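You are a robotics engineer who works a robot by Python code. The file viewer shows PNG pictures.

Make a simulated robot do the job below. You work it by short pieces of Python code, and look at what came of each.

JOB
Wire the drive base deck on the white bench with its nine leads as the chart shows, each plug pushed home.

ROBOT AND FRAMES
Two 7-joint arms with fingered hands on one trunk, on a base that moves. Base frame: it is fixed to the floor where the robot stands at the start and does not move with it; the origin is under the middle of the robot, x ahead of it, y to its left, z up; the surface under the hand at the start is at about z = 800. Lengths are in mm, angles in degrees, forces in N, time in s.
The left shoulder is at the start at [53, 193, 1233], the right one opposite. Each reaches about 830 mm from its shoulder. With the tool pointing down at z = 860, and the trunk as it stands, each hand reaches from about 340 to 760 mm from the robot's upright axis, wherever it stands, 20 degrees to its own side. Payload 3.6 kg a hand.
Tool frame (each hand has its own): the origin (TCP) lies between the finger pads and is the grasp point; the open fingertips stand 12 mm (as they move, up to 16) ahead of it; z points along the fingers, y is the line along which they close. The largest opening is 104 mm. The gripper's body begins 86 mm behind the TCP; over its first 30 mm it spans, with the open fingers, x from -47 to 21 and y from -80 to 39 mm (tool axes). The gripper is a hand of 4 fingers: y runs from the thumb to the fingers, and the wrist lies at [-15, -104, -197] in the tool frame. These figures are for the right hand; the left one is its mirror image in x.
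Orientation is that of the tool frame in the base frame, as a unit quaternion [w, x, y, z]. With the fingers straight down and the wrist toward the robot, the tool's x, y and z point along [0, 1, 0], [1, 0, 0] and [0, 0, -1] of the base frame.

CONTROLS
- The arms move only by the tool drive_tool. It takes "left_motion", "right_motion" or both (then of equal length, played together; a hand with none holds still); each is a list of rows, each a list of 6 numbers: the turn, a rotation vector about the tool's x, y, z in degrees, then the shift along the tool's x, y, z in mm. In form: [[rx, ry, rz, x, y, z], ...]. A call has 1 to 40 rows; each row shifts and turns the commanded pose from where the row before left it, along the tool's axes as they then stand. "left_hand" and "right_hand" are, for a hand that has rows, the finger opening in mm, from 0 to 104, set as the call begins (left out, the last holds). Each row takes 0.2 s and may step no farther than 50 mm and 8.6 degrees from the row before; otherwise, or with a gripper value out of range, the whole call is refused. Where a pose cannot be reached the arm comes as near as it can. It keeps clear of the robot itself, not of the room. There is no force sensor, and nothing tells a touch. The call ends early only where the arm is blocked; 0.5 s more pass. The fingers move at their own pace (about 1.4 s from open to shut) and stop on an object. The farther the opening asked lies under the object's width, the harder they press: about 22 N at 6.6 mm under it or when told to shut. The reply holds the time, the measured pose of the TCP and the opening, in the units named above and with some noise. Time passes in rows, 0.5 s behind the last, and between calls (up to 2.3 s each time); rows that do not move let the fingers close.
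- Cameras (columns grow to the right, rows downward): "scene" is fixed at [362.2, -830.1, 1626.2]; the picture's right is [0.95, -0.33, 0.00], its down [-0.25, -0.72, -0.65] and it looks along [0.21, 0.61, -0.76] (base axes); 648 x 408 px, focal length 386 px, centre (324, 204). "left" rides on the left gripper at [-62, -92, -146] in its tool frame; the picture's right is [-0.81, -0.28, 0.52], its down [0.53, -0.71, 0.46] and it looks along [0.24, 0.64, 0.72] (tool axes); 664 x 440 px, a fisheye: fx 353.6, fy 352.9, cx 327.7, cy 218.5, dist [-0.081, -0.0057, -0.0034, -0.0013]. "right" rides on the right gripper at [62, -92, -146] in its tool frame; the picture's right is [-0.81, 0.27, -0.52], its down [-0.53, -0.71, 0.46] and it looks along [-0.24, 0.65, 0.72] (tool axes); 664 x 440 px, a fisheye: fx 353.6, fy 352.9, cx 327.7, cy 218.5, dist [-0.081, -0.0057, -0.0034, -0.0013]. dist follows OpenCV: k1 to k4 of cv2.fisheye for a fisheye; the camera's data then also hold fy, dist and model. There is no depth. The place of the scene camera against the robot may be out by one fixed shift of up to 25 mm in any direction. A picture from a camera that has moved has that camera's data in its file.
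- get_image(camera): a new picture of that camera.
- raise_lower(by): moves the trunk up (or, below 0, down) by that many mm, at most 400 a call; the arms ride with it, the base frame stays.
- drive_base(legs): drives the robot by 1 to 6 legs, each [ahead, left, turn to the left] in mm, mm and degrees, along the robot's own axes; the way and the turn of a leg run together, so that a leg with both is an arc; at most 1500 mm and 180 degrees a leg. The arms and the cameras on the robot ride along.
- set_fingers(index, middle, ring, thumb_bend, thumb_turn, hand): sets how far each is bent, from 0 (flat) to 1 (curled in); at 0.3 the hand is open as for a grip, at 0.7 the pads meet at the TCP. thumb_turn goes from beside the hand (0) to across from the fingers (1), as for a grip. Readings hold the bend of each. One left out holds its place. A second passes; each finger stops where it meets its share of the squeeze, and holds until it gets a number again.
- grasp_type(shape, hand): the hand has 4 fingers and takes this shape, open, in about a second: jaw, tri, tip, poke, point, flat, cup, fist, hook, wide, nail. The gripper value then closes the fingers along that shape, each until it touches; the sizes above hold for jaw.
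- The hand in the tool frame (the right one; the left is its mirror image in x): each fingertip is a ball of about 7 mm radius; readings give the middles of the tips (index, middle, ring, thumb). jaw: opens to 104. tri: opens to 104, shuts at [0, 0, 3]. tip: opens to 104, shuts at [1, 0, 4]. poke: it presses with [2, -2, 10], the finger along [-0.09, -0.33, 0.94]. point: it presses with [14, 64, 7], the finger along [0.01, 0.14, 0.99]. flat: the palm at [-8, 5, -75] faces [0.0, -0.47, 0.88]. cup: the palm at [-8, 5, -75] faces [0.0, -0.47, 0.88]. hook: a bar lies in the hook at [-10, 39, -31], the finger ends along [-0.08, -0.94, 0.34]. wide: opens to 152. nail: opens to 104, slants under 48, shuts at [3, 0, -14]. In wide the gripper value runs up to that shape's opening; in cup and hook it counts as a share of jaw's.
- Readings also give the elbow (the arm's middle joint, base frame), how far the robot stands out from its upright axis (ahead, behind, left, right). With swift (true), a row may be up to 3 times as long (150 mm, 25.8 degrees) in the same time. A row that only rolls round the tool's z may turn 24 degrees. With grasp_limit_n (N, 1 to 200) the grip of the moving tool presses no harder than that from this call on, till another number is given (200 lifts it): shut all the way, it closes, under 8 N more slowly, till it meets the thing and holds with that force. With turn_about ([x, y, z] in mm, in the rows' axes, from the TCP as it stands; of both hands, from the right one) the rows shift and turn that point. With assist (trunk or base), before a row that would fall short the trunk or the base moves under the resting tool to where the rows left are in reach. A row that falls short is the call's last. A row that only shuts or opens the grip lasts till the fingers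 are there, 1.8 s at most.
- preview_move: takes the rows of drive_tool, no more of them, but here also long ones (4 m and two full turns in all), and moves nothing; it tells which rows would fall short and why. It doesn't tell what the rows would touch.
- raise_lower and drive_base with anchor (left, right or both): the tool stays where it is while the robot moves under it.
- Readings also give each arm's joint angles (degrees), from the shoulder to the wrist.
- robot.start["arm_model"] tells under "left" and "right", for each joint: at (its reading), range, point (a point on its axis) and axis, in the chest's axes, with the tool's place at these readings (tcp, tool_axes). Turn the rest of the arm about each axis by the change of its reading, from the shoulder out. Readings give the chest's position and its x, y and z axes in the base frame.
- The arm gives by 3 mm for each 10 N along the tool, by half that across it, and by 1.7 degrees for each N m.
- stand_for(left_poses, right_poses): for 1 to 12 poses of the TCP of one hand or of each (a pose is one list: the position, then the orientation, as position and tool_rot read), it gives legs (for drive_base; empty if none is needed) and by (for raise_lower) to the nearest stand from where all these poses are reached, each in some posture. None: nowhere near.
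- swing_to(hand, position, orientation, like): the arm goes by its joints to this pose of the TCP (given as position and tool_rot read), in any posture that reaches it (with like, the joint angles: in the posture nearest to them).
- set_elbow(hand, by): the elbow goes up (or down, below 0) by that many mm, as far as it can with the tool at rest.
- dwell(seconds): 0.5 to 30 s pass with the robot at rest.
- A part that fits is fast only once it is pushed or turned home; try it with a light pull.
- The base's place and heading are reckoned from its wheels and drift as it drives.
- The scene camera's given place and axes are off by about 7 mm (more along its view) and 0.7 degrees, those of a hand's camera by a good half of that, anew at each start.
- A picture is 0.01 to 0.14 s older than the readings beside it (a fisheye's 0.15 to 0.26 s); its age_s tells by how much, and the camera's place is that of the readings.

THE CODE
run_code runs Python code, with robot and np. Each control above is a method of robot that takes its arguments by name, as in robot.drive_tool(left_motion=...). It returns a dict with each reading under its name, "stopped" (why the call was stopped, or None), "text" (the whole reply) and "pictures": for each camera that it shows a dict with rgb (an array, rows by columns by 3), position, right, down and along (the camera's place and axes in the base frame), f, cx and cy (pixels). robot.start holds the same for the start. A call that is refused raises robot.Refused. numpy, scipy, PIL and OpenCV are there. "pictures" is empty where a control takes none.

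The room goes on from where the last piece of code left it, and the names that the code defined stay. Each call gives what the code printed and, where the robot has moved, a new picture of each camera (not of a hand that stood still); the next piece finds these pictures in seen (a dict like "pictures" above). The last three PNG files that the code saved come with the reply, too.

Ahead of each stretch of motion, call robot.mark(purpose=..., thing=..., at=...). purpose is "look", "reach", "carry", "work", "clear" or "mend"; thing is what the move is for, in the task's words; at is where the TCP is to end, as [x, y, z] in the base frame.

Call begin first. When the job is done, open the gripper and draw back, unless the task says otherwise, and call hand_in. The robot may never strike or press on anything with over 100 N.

Request:
begin()

```text
The code runs in /workdir/runs/start0.
t: 0.0
left_position: [477.4, 88.2, 996.7]
left_tool_rot: [0.0, 0.706, 0.708, 0.001]
left_gripper_width: 103.8
left_shape: jaw
left_bend: [0.3, 0.3, 0.3, 0.3, 0.97]
left_fingertips: [[-5.8, 58.0, 2.8], [11.6, 58.9, 4.0], [28.0, 60.1, -0.2], [0.1, -59.3, 1.9]]
left_joint angles: [49.0, 3.8, -20.8, 124.0, 0.0, -113.5, 21.2]
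left_elbow: [221.5, 201.3, 966.4]
right_position: [398.5, -308.5, 1034.5]
right_tool_rot: [0.0, 0.708, 0.707, 0.0]
right_gripper_width: 103.8
right_shape: jaw
right_bend: [0.3, 0.3, 0.3, 0.3, 0.97]
right_fingertips: [[5.8, 58.1, 3.2], [-10.2, 59.1, 4.0], [-27.5, 58.5, 0.1], [0.3, -58.6, 2.5]]
right_joint angles: [9.5, 80.4, 16.7, 137.3, 60.5, -73.3, 46.2]
right_elbow: [71.1, -499.2, 1185.9]
trunk travel left (down, up): [-461.0, 75.0]
robot x, y, heading: [0.3, -2.1, 0.1]
stands out: [553.0, 260.0, 266.0, 574.0]
chest position: [35.3, -0.4, 1239.3]
chest axes: [[0.9285, 0.0, -0.3713], [0.0, 1.0, 0.0], [0.3713, 0.0, 0.9285]]
at 0 s; pictures: scene, right, left
```

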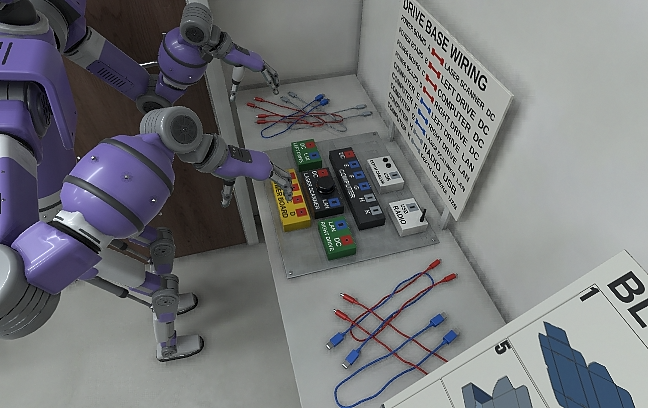

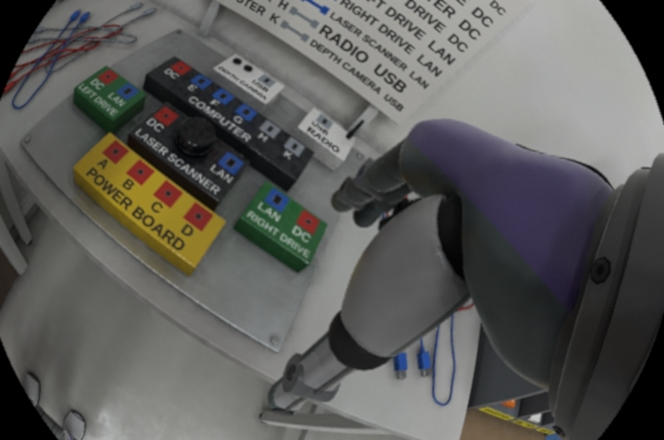

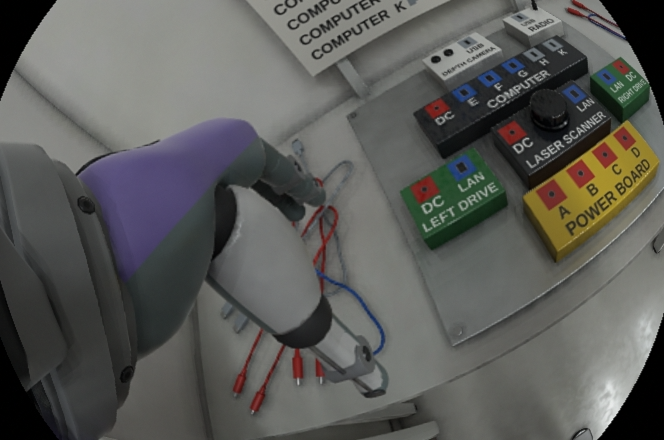

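```python
import numpy as np, cv2, os, json
from PIL import Image
print(os.getcwd())
S=robot.start
print(S.keys())
for k,v in S['pictures'].items():
    print(k,{a:(b if a!='rgb' else b.shape) for a,b in v.items()})
print(S['arm_model'])
print([m for m in dir(robot) if not m.startswith('_')])
def crop(p,x0,y0,x1,y1,s,name):
    im=Image.fromarray(p['rgb'] if isinstance(p,dict) else p).crop((x0,y0,x1,y1)).resize((int((x1-x0)*s),int((y1-y0)*s)),Image.LANCZOS)
    im.save(name)
P=S['pictures']
crop(P['scene'],370,0,530,230,5,'a.png')
crop(P['scene'],230,70,470,290,5,'b.png')
crop(P['scene'],300,240,500,408,6,'c.png')
```

```text
/workdir/runs/start0
dict_keys(['stopped', 'text', 't', 'left_position', 'left_tool_rot', 'left_gripper_width', 'left_shape', 'left_bend', 'left_fingertips', 'left_joint angles', 'left_elbow', 'right_position', 'right_tool_rot', 'right_gripper_width', 'right_shape', 'right_bend', 'right_fingertips', 'right_joint angles', 'right_elbow', 'trunk travel left (down, up)', 'robot x, y, heading', 'stands out', 'chest position', 'chest axes', 'pictures', 'arm_model'])
scene {'position': array([ 362.2, -830.1, 1626.2]), 'right': array([ 0.9453, -0.3261,  0.    ]), 'down': array([-0.248 , -0.7189, -0.6494]), 'along': array([ 0.2118,  0.6139, -0.7605]), 'f': 385.9, 'cx': 324.0, 'cy': 204.0, 'age_s': 0.049, 'rgb': (408, 648, 3)}
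right {'position': array([ 305.9, -246.2, 1180. ]), 'right': array([ 0.2745, -0.8099,  0.5184]), 'down': array([-0.7134, -0.533 , -0.4549]), 'along': array([ 0.6447, -0.245 , -0.7241]), 'f': 353.6, 'cx': 327.7, 'cy': 218.5, 'fy': 352.9, 'dist': array([-0.081 , -0.0057, -0.0034, -0.0013]), 'model': 'fisheye', 'age_s': 0.249, 'rgb': (440, 664, 3)}
left {'position': array([ 382.8,   26.1, 1141. ]), 'right': array([-0.2733, -0.8113, -0.5168]), 'down': array([-0.7131,  0.5314, -0.4573]), 'along': array([ 0.6456,  0.2435, -0.7238]), 'f': 353.6, 'cx': 327.7, 'cy': 218.5, 'fy': 352.9, 'dist': array([-0.081 , -0.0057, -0.0034, -0.0013]), 'model': 'fisheye', 'age_s': 0.193, 'rgb': (440, 664, 3)}
{'left': {'at': [48.96, 3.79, -20.84, 124.01, 0.0, -113.47, 21.17], 'range': [[-66.0, 170.0], [-23.0, 147.0], [-147.0, 147.0], [2.0, 144.0], [-164.0, 164.0], [-115.0, 115.0], [-172.0, 172.0]], 'point': [[20.0, 124.6, 0.0], [20.0, 192.6, 0.0], [90.4, 198.8, -61.3], [273.2, 202.9, -184.3], [311.1, 168.2, -102.5], [331.2, 103.3, 81.2], [378.3, 103.3, 52.7]], 'axis': [[0.0, -1.0, 0.0], [0.6566, 0.0, 0.7542], [-0.7526, -0.0662, 0.6552], [-0.187, -0.9325, -0.309], [-0.1025, 0.3313, -0.9379], [-0.1871, -0.9325, -0.309], [-0.8553, -0.0001, 0.5182]], 'slides': [False, False, False, False, False, False, False], 'tcp': [501.4, 88.3, -63.2], 'tool_axes': [[-0.0001, 1.0, 0.0001], [0.9285, 0.0, 0.3712], [0.3712, 0.0001, -0.9285]]}, 'right': {'at': [9.49, 80.44, 16.74, 137.25, 60.53, -73.29, 46.21], 'range': [[-66.0, 170.0], [-23.0, 147.0], [-147.0, 147.0], [2.0, 144.0], [-164.0, 164.0], [-115.0, 115.0], [-172.0, 172.0]], 'point': [[20.0, -124.6, 0.0], [20.0, -192.6, 0.0], [22.6, -284.9, -15.3], [54.7, -501.7, -38.4], [128.8, -458.5, 6.3], [244.2, -323.0, 88.1], [291.2, -323.0, 59.6]], 'axis': [[0.0, -1.0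, 0.0], [-0.9863, 0.0, -0.1649], [0.0274, -0.9861, -0.1639], [-0.4399, -0.1591, 0.8838], [0.5892, 0.6917, 0.4177], [0.3736, -0.6916, 0.6181], [0.8556, -0.0004, -0.5176]], 'slides': [False, False, False, False, False, False, False], 'tcp': [414.5, -308.1, -56.2], 'tool_axes': [[0.0001, 1.0, -0.0007], [0.9283, 0.0002, 0.3718], [0.3718, -0.0007, -0.9283]]}}
['Refused', 'start']
at 0 s; pictures: a.png, b.png, c.png
```

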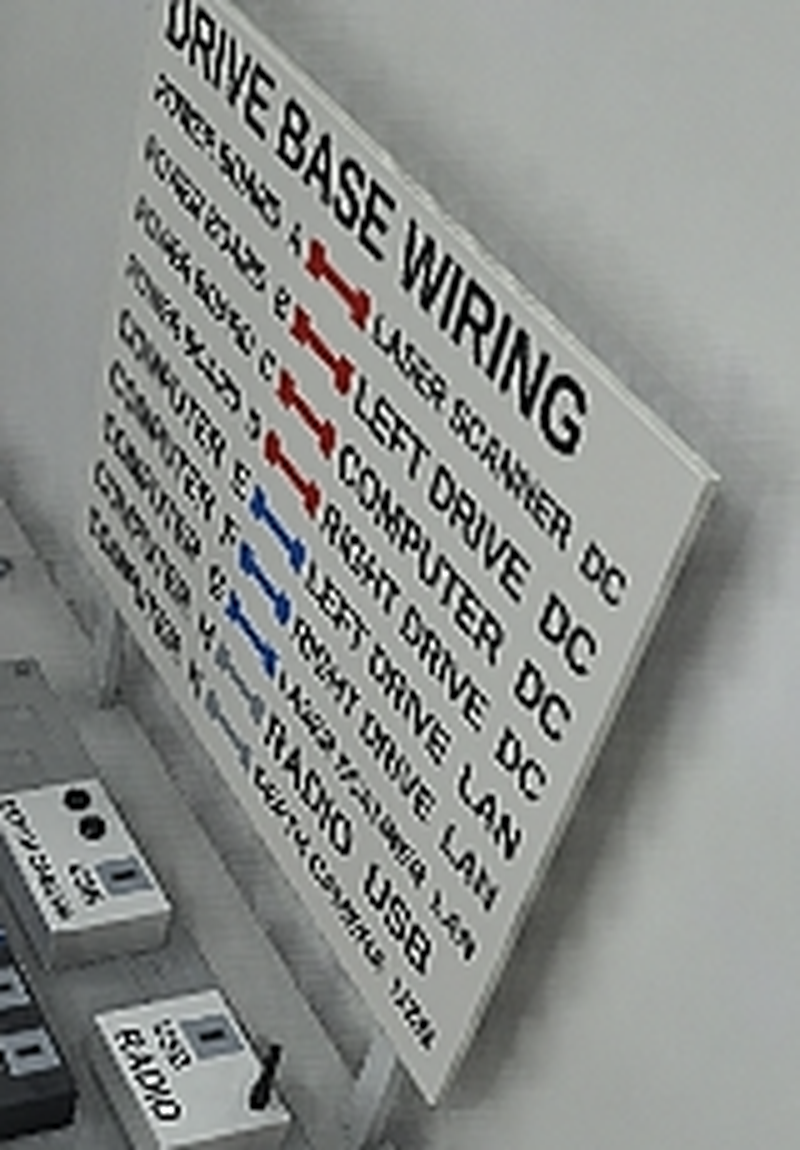

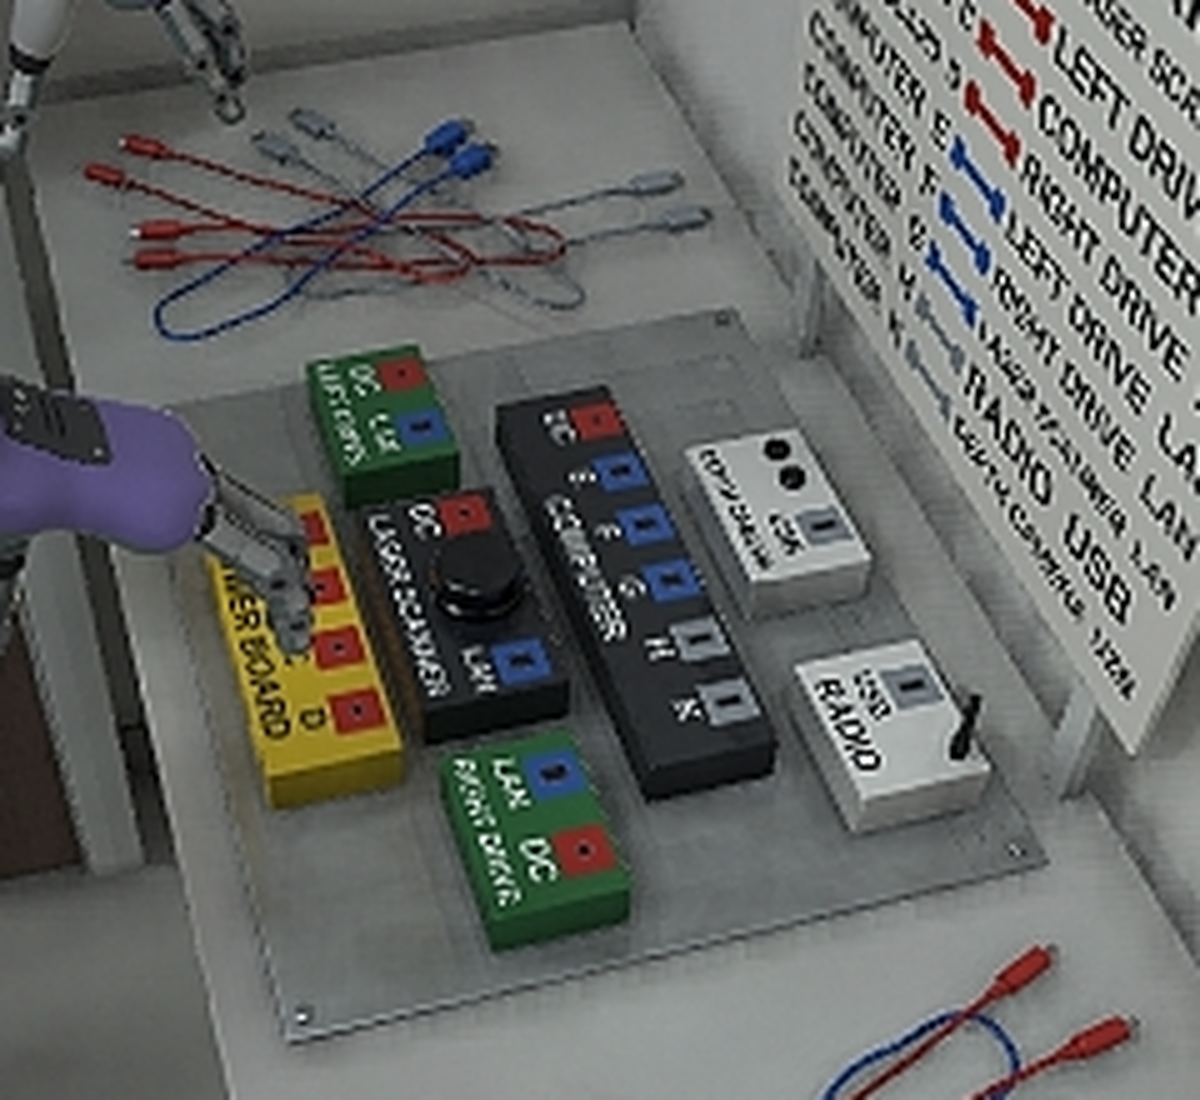

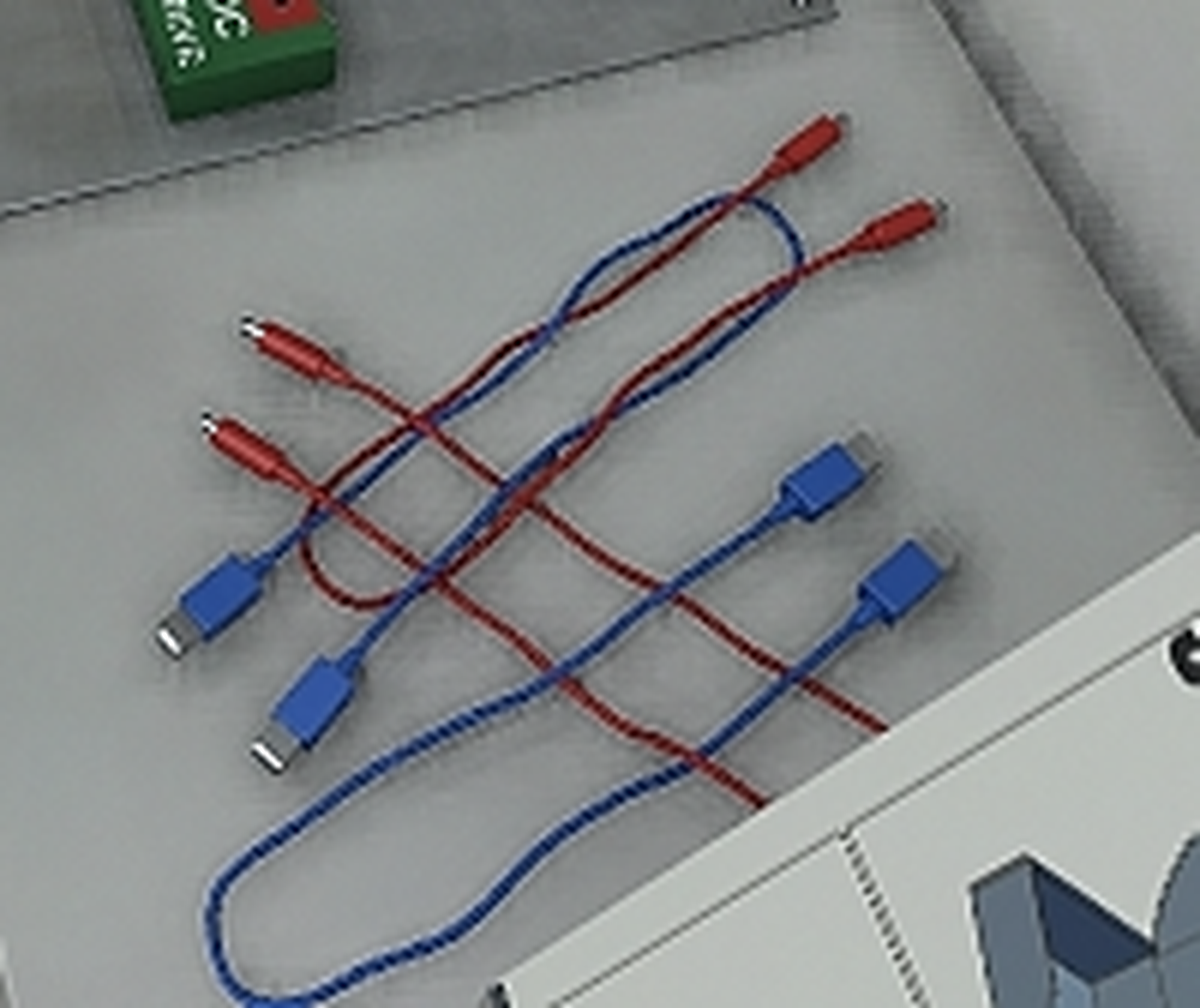

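```python
from scipy.spatial.transform import Rotation as Rot
from scipy.optimize import least_squares
np.set_printoptions(precision=2,suppress=True,linewidth=160)
def ray(p,u,v):
    if p.get('model')=='fisheye':
        x=(u-p['cx'])/p['f']; y=(v-p['cy'])/p['fy']; td=np.hypot(x,y); k=p['dist']; t=td
        for i in range(20):
            f=t*(1+k[0]*t**2+k[1]*t**4+k[2]*t**6+k[3]*t**8)-td
            d=1+3*k[0]*t**2+5*k[1]*t**4+7*k[2]*t**6+9*k[3]*t**8
            t-=f/d
        s=np.sin(t)/max(td,1e-9)
        c=np.array([x*s,y*s,np.cos(t)])
    else:
        c=np.array([(u-p['cx'])/p['f'],(v-p['cy'])/p['f'],1.]); c/=np.linalg.norm(c)
    d=c[0]*np.array(p['right'])+c[1]*np.array(p['down'])+c[2]*np.array(p['along'])
    return d/np.linalg.norm(d)
def proj(p,X):
    X=np.asarray(X,float); D=X-np.array(p['position'])
    x=D@np.array(p['right']);y=D@np.array(p['down']);z=D@np.array(p['along'])
    if p.get('model')=='fisheye':
        r=np.hypot(x,y); t=np.arctan2(r,z);k=p['dist']
        td=t*(1+k[0]*t**2+k[1]*t**4+k[2]*t**6+k[3]*t**8)
        s=td/np.maximum(r,1e-9)
        return np.stack([p['cx']+p['f']*x*s,p['cy']+p['fy']*y*s],-1)
    return np.stack([p['cx']+p['f']*x/z,p['cy']+p['f']*y/z],-1)
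def onz(p,u,v,z):
    d=ray(p,u,v);o=np.array(p['position']);return o+d*(z-o[2])/d[2]
def tri(obs):
    A=np.zeros((3,3));b=np.zeros(3)
    for p,u,v in obs:
        d=ray(p,u,v);M=np.eye(3)-np.outer(d,d);A+=M;b+=M@np.array(p['position'])
    X=np.linalg.solve(A,b)
    return X,[np.round(proj(p,X)-[u,v],1).tolist() for p,u,v in obs]
def ortho(p,x0,x1,y0,y1,z,s=3,name=None,grid=50):
    # top view: up=+x, left=+y
    xs=np.arange(x1,x0,-1/s);ys=np.arange(y1,y0,-1/s)
    XX,YY=np.meshgrid(xs,ys,indexing='ij')
    uv=proj(p,np.stack([XX,YY,np.full_like(XX,z)],-1)).astype(np.float32)
    im=cv2.remap(np.ascontiguousarray(p['rgb']),uv[...,0],uv[...,1],cv2.INTER_CUBIC)
    if grid:
        for x in range(int(np.ceil(x0/grid)*grid),int(x1),grid):
            r=int((x1-x)*s); cv2.line(im,(0,r),(12,r),(255,255,0),1); cv2.putText(im,str(x),(14,r+4),0,0.45,(255,255,0),1)
            for y in range(int(np.ceil(y0/grid)*grid),int(y1),grid):
                c=int((y1-y)*s); cv2.drawMarker(im,(c,r),(255,255,0),cv2.MARKER_CROSS,5,1)
        for y in range(int(np.ceil(y0/grid)*grid),int(y1),grid):
            c=int((y1-y)*s); cv2.line(im,(c,0),(c,12),(255,255,0),1); cv2.putText(im,str(y),(c-14,26),0,0.45,(255,255,0),1)
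    if name: Image.fromarray(im).save(name)
    return im
crop(P['right'],40,0,400,300,3.5,'a.png')
crop(P['left'],380,0,664,280,4,'b.png')
crop(P['left'],200,120,420,430,4,'c.png')
```

```text
at 0 s; pictures: a.png, b.png, c.png
```

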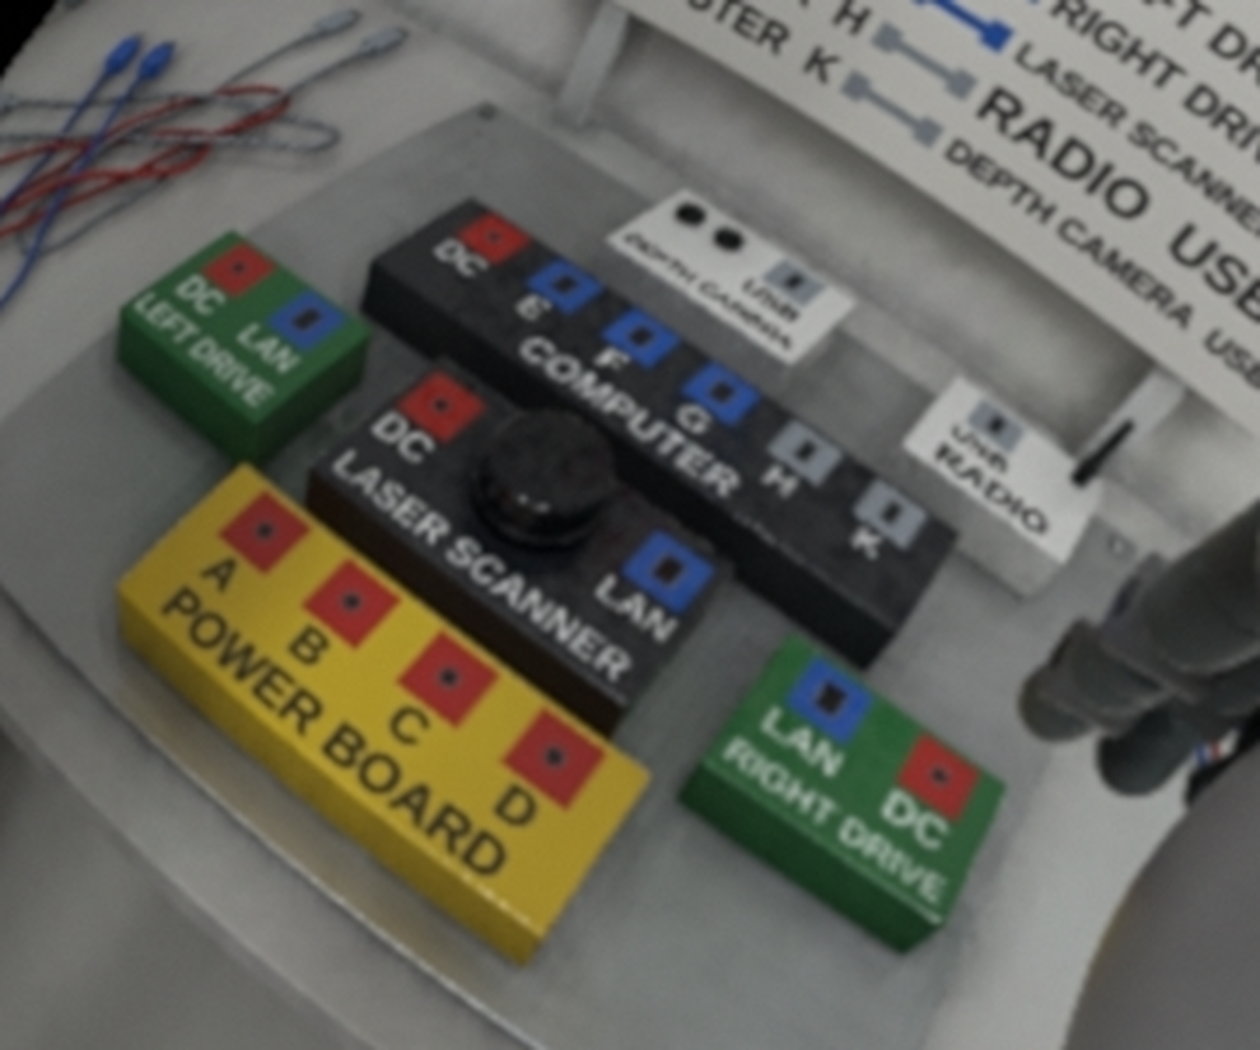

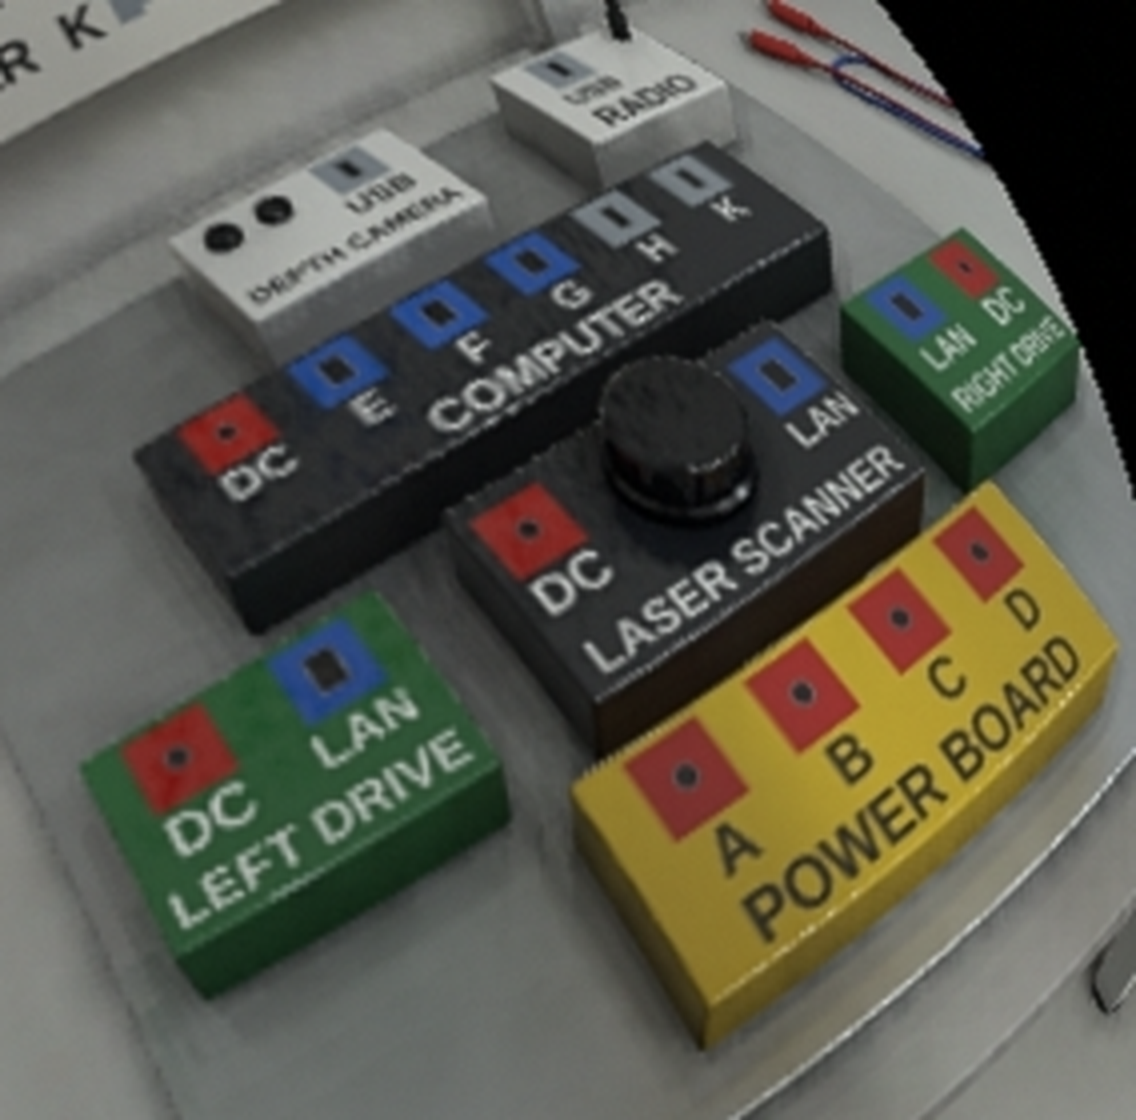

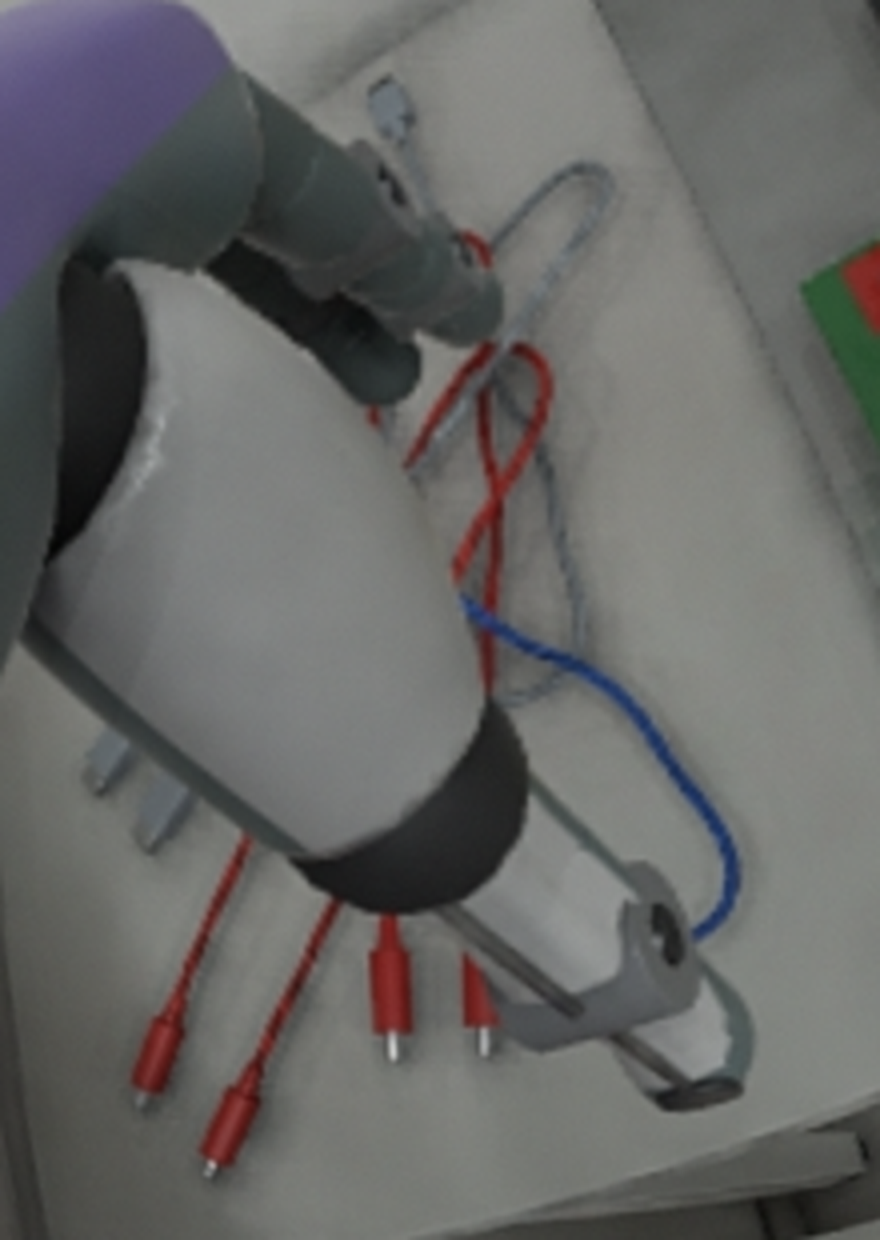

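```python
rr=dict(A=(264,531),B=(351,601),C=(449,678),D=(554,757),LSDC=(440,405),LSLAN=(668,571),LDDC=(238,268),LDLAN=(308,319),CDC=(493,238),E=(565,286),F=(642,337),G=(722,393),H=(805,451),K=(892,512),RDLAN=(829,698),RDDC=(939,776),DEP=(795,281),RAD=(994,424))
ll=dict(A=(686,776),B=(803,693),C=(900,618),D=(979,553),LSDC=(528,529),LSLAN=(779,374),LDDC=(177,757),LDLAN=(325,669),CDC=(227,433),E=(338,372),F=(440,314),G=(533,262),H=(616,217),K=(689,180),RDLAN=(904,306),RDDC=(965,268),DEP=(349,169),RAD=(561,69))
ss=dict(B=(320,588),C=(338,647),D=(357,711),LSDC=(463,513),LSLAN=(521,662),LDDC=(402,373),LDLAN=(421,427),CDC=(597,420),E=(621,471),F=(645,524),G=(672,580),H=(699,639),K=(728,703),RDLAN=(553,774),RDDC=(584,850),DEP=(822,525),RAD=(909,686))
SOCK0={}
for k in rr:
    o=[(P['right'],40+rr[k][0]/3.5-.5,rr[k][1]/3.5-.5),(P['left'],380+ll[k][0]/4-.5,ll[k][1]/4-.5)]
    X,e=tri(o);SOCK0[k]=X
    s=''
    if k in ss:
        uv=(230+ss[k][0]/5-.5,70+ss[k][1]/5-.5); s=(proj(P['scene'],X)-uv, onz(P['scene'],*uv,X[2]))
    print(k,X,e,s)
ortho(P['scene'],300,850,-800,400,800,1.3,'a.png')
ortho(P['left'],300,850,-400,400,800,1.6,'b.png')
ortho(P['right'],300,850,-800,400,800,1.3,'c.png')
```

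```text
A [513.47 -88.72 847.16] [[2.1, -2.4], [1.5, 3.8]] 
B [ 511.64 -131.81  846.27] [[2.0, -2.3], [1.4, 3.4]] (array([-1.17,  4.97]), array([ 519.82, -115.06,  846.27]))
C [ 510.25 -175.55  844.26] [[2.0, -2.4], [1.3, 3.2]] (array([-0.69,  5.29]), array([ 517.34, -158.17,  844.26]))
D [ 508.48 -219.14  842.73] [[1.9, -2.3], [1.2, 2.9]] (array([-0.38,  5.12]), array([ 514.41, -203.01,  842.73]))
LSDC [ 600.86 -103.26  847.44] [[1.4, -1.7], [1.2, 2.4]] (array([-2.15,  4.97]), array([613.02, -86.47, 847.44]))
LSLAN [ 597.07 -214.35  844.22] [[1.3, -1.6], [1.0, 2.0]] (array([-1.69,  4.71]), array([ 606.94, -200.34,  844.22]))
LDDC [599.99  15.66 850.48] [[1.4, -1.7], [1.3, 2.7]] (array([-2.88,  5.57]), array([615.9 ,  36.99, 850.48]))
LDLAN [599.5  -30.49 848.3 ] [[1.3, -1.6], [1.2, 2.5]] (array([-2.11,  5.32]), array([612.51, -10.66, 848.3 ]))
CDC [695.52 -56.34 847.85] [[0.9, -1.2], [0.9, 1.6]] (array([-3.61,  5.23]), array([713.92, -38.59, 847.85]))
E [694.37 -99.46 846.3 ] [[0.8, -0.9], [0.7, 1.3]] (array([-3.42,  5.19]), array([711.74, -82.64, 846.3 ]))
F [ 693.15 -142.65  845.77] [[0.7, -0.9], [0.6, 1.1]] (array([-2.98,  5.01]), array([ 708.63, -127.04,  845.77]))
G [ 691.68 -185.92  845.06] [[0.8, -1.0], [0.7, 1.2]] (array([-2.96,  4.82]), array([ 706.44, -171.83,  845.06]))
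H [ 690.45 -229.11  844.36] [[0.8, -0.9], [0.7, 1.2]] (array([-2.6 ,  4.56]), array([ 703.51, -216.4 ,  844.36]))
K [ 691.23 -273.67  841.66] [[0.6, -0.7], [0.5, 0.8]] (array([-1.49,  4.57]), array([ 701.21, -260.75,  841.66]))
RDLAN [ 591.13 -288.82  841.13] [[1.3, -1.6], [0.9, 1.8]] (array([-0.35,  4.93]), array([ 597.52, -274.41,  841.13]))
RDDC [ 588.69 -338.14  840.1 ] [[1.0, -1.2], [0.7, 1.4]] (array([-0.45,  5.48]), array([ 595.67, -323.2 ,  840.1 ]))
DEP [ 786.64 -174.44  845.51] [[0.4, -0.5], [0.4, 0.6]] (array([-3.31,  4.76]), array([ 803.68, -160.41,  845.51]))
RAD [ 780.13 -292.34  844.89] [[0.4, -0.5], [0.4, 0.6]] (array([-3.59,  3.83]), array([ 795.13, -283.62,  844.89]))
at 0 s; pictures: a.png, b.png, c.png
```

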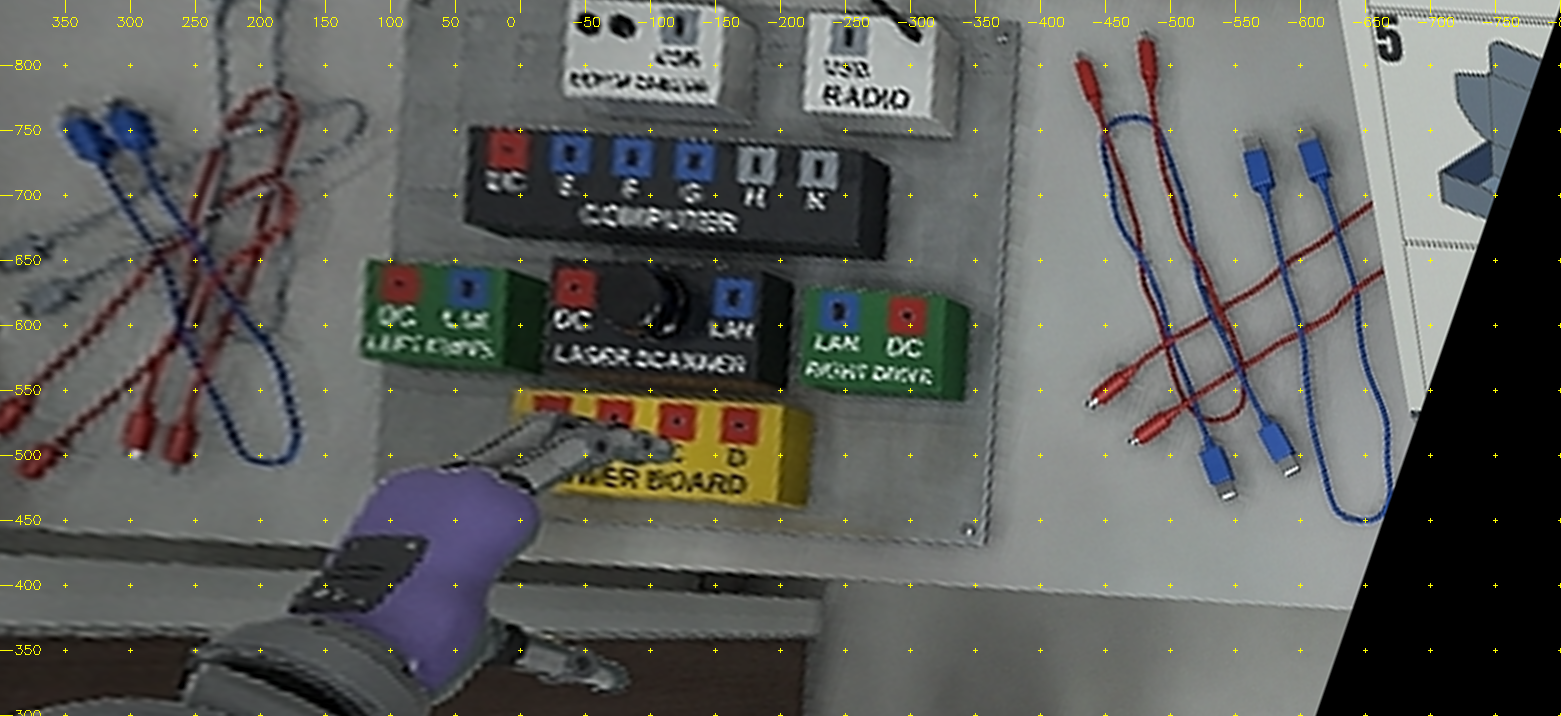

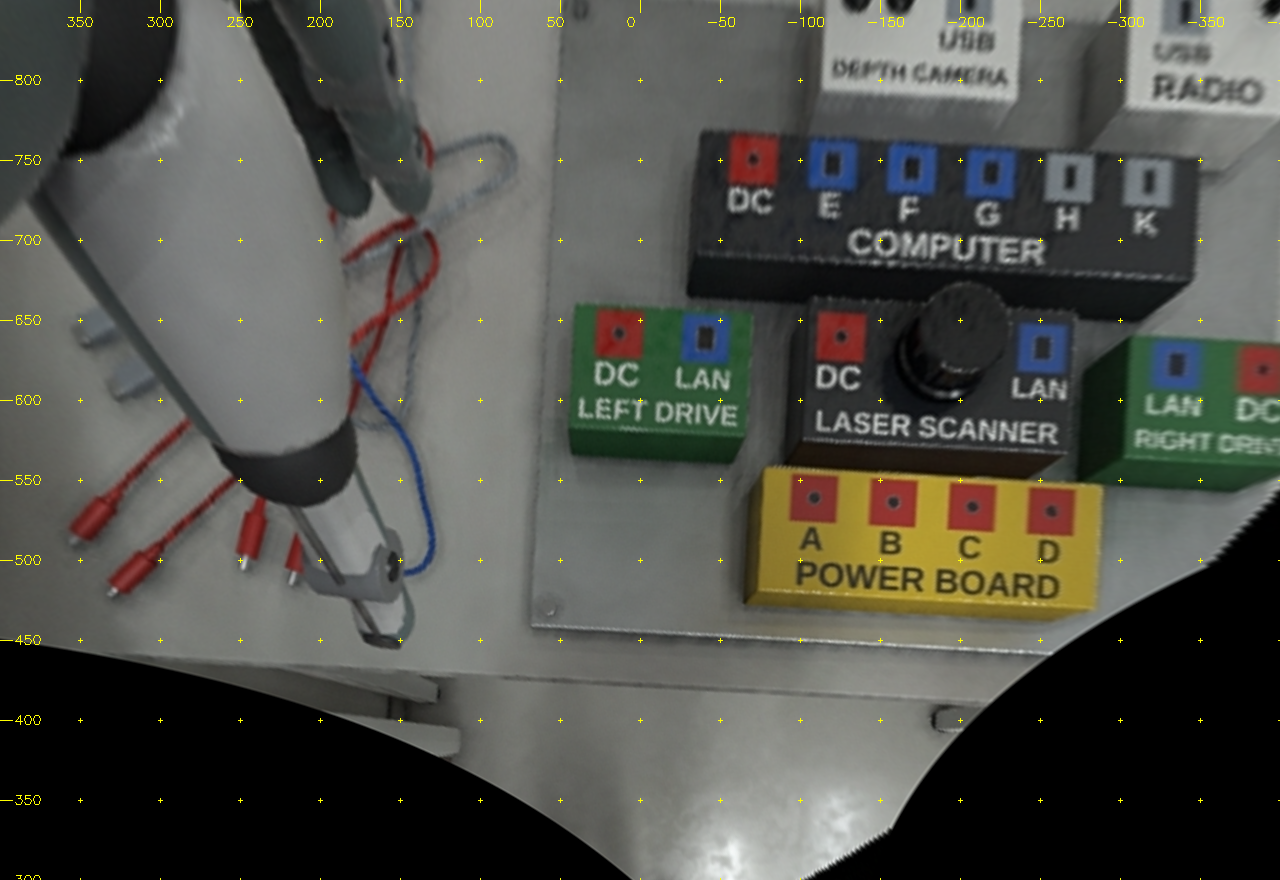

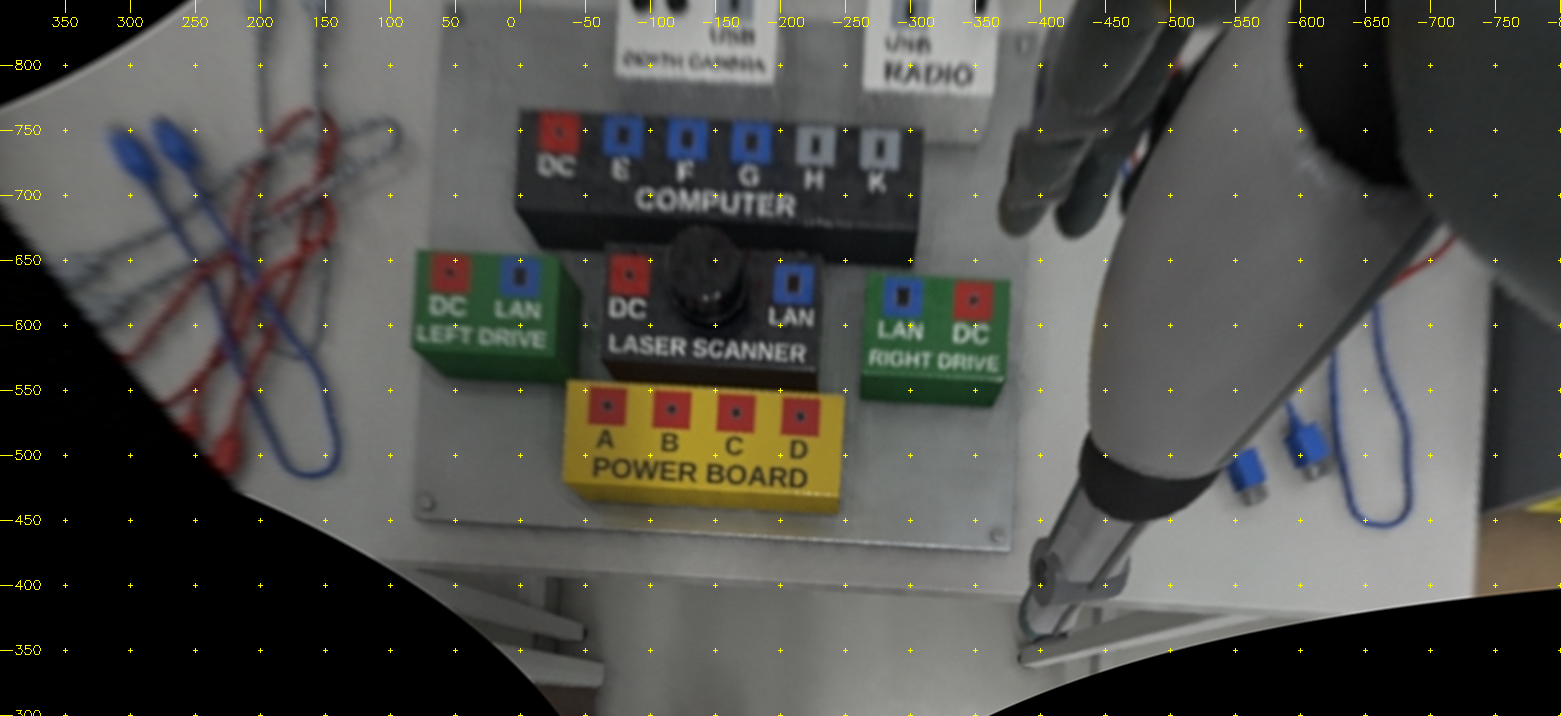

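```python
import time
t0=time.time()
r=robot.get_image(camera='right')
print(time.time()-t0, r.keys()); print(r['text'])
def grab(cam,n=4):
    ps=[];rs=[]
    for i in range(n):
        r=robot.get_image(camera=cam); ps.append(r['pictures'][cam]); rs.append(r)
    p=dict(ps[-1]); 
    p['rgb']=np.clip(np.mean([q['rgb'].astype(np.float32) for q in ps],0)+.5,0,255).astype(np.uint8)
    for k in ('position','right','down','along'): p[k]=np.mean([q[k] for q in ps],0)
    p['sd']=np.std([q['position'] for q in ps],0); p['cam']=cam; p['rs']=[{k:v for k,v in r.items() if k!='pictures'} for r in rs]
    return p
V0={c:grab(c,6) for c in ('scene','left','right')}
for c in V0: print(c,V0[c]['position'],V0[c]['sd'],V0[c]['along'])
print(time.time()-t0)
sc=V0['scene']
im=sc['rgb'].copy()
for c in ('left','right'):
    print(proj(sc,V0[c]['position']))
crop(sc,130,20,310,230,5,'a.png')
crop(V0['right'],360,280,620,440,4,'b.png')
crop(sc,235,80,385,150,8,'c.png')
```

```text
1.4476368427276611 dict_keys(['stopped', 'text', 'taken', 'pictures'])
taken
scene [ 362.2 -830.1 1626.2] [0. 0. 0.] [ 0.21  0.61 -0.76]
left [ 382.8   26.1 1141. ] [0. 0. 0.] [ 0.65  0.24 -0.72]
right [ 305.9 -246.2 1180. ] [0. 0. 0.] [ 0.64 -0.25 -0.72]
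10.525967836380005
[212.51  72.84]
[186.92 138.71]
at 0 s; pictures: a.png, b.png, c.png
```

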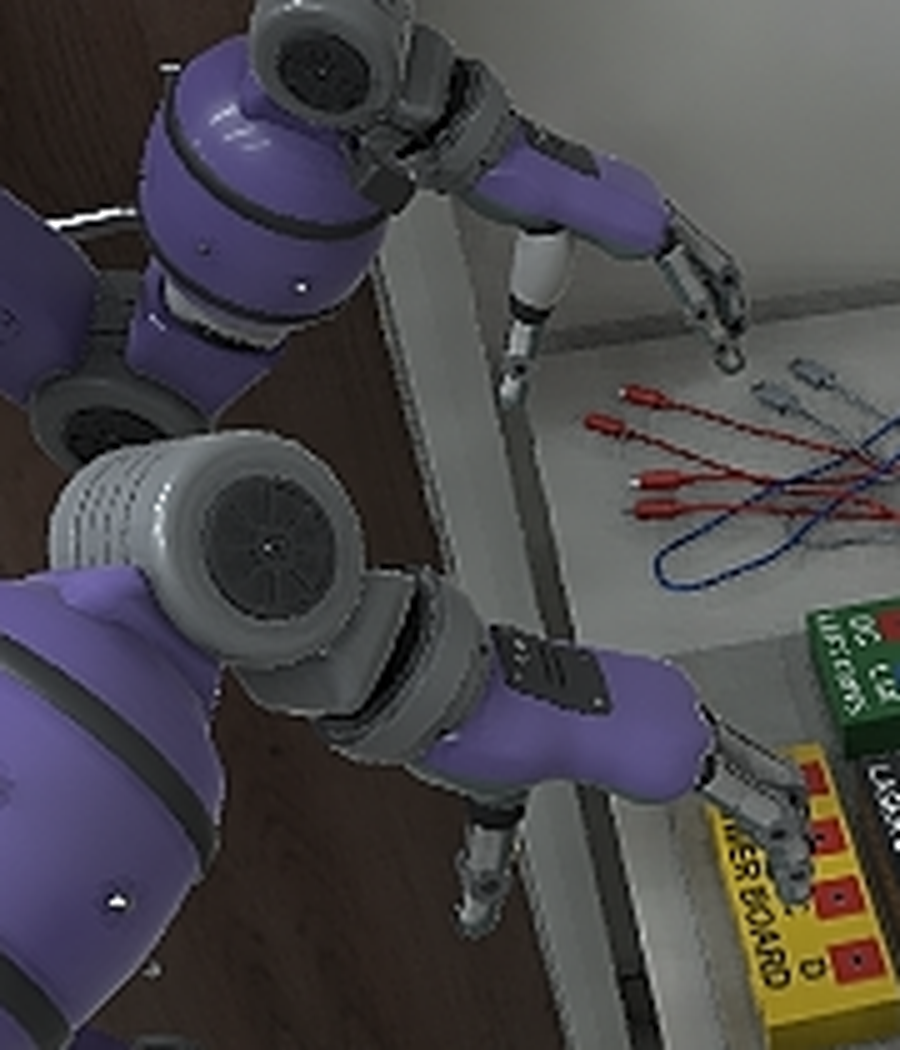

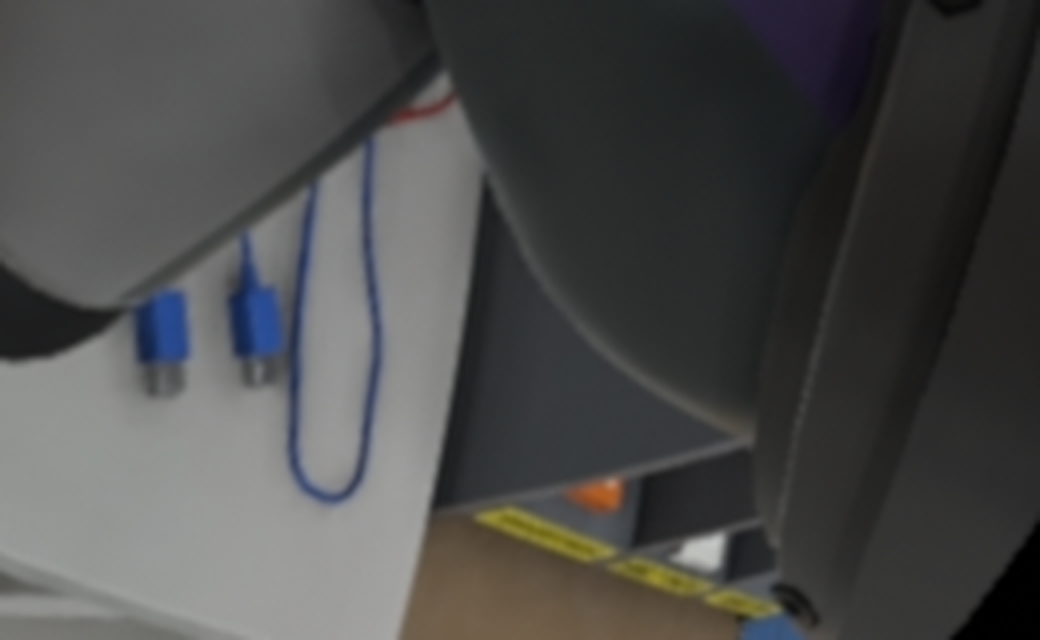

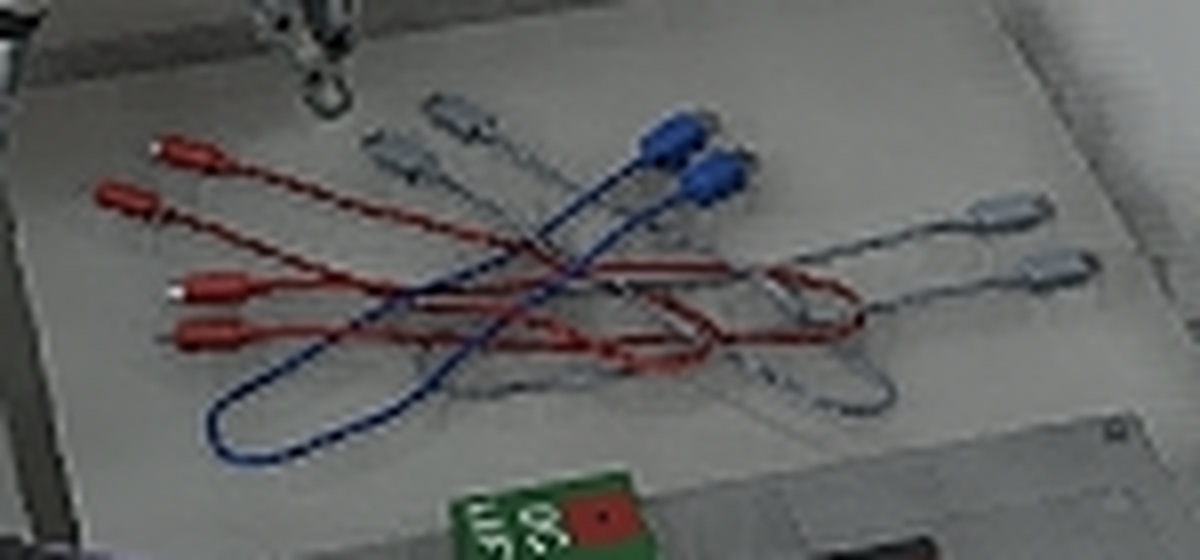

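```python
sc=V0['scene']
# rough scene pose fix using sockets + left/right triangulation
def adj(p,x):
    q=dict(p); Rm=Rot.from_rotvec(np.radians(x[:3])).as_matrix()
    for k in ('right','down','along'): q[k]=Rm@np.array(p[k])
    q['position']=np.array(p['position'])+x[3:6]; return q
def res(x):
    q=adj(sc,x);o=[]
    for k in ss: o+=list((proj(q,SOCK0[k])-np.array([230+ss[k][0]/5-.5,70+ss[k][1]/5-.5]))/1.0)
    return np.r_[o,x[:3]/0.7,x[3:]/15]
s=least_squares(res,np.zeros(6));print(s.x,np.std(s.fun)); scx=s.x; sc1=adj(sc,scx)
for n,uv in dict(farL=(232,92),farR=(356,75),backedge=(500,310),front1=(274,290),front2=(298,405),leg1=(391,141),leg2=(444,228),deckFL=(287,278),deckBR=(439,242),deckBL=(377,132)).items(): print(n,onz(sc1,*uv,800))
# chart corners
print('chart BR',tri([(sc1,457,221),(V0['right'],399,124)]))
print('chart BL',tri([(sc1,386,108),(V0['left'],313,76)]))
for z in (1100,1150,1200,1250): print('chart TR',onz(sc1,514,95,z))
print('neighbour', [onz(V0['right'],360+u/4,280+v/4,800) for u,v in [(485,175),(435,510),(400,635)]])
crop(sc,370,240,648,408,4,'a.png')
crop(V0['scene'],0,0,648,408,2,'b.png')
```

```text
[ -0.13   0.21   1.06  10.25  -1.48 -17.63] 0.5230521498908912
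farL [428.42 435.35 800.  ]
farR [898.74 399.93 800.  ]
backedge [ 858.84 -594.54  800.  ]
front1 [ 391.76 -390.63  800.  ]
front2 [ 379.93 -641.    800.  ]
leg1 [866.23   5.41 800.  ]
leg2 [ 854.07 -353.88  800.  ]
deckFL [ 428.15 -369.59  800.  ]
deckBR [ 819.97 -389.21  800.  ]
deckBL [841.42  60.57 800.  ]
chart BR (array([ 835.67, -402.11,  895.3 ]), [[-0.1, 0.3], [0.0, -0.3]])
chart BL (array([856.04,  50.4 , 896.26]), [[-0.1, 0.3], [-0.5, -0.2]])
chart TR [1013.72 -246.55 1100.  ]
chart TR [ 950.67 -304.07 1150.  ]
chart TR [ 887.63 -361.58 1200.  ]
chart TR [ 824.58 -419.1  1250.  ]
neighbour [array([ 634.56, -750.46,  800.  ]), array([ 455.59, -742.99,  800.  ]), array([ 392.28, -735.6 ,  800.  ])]
at 0 s; pictures: a.png, b.png
```

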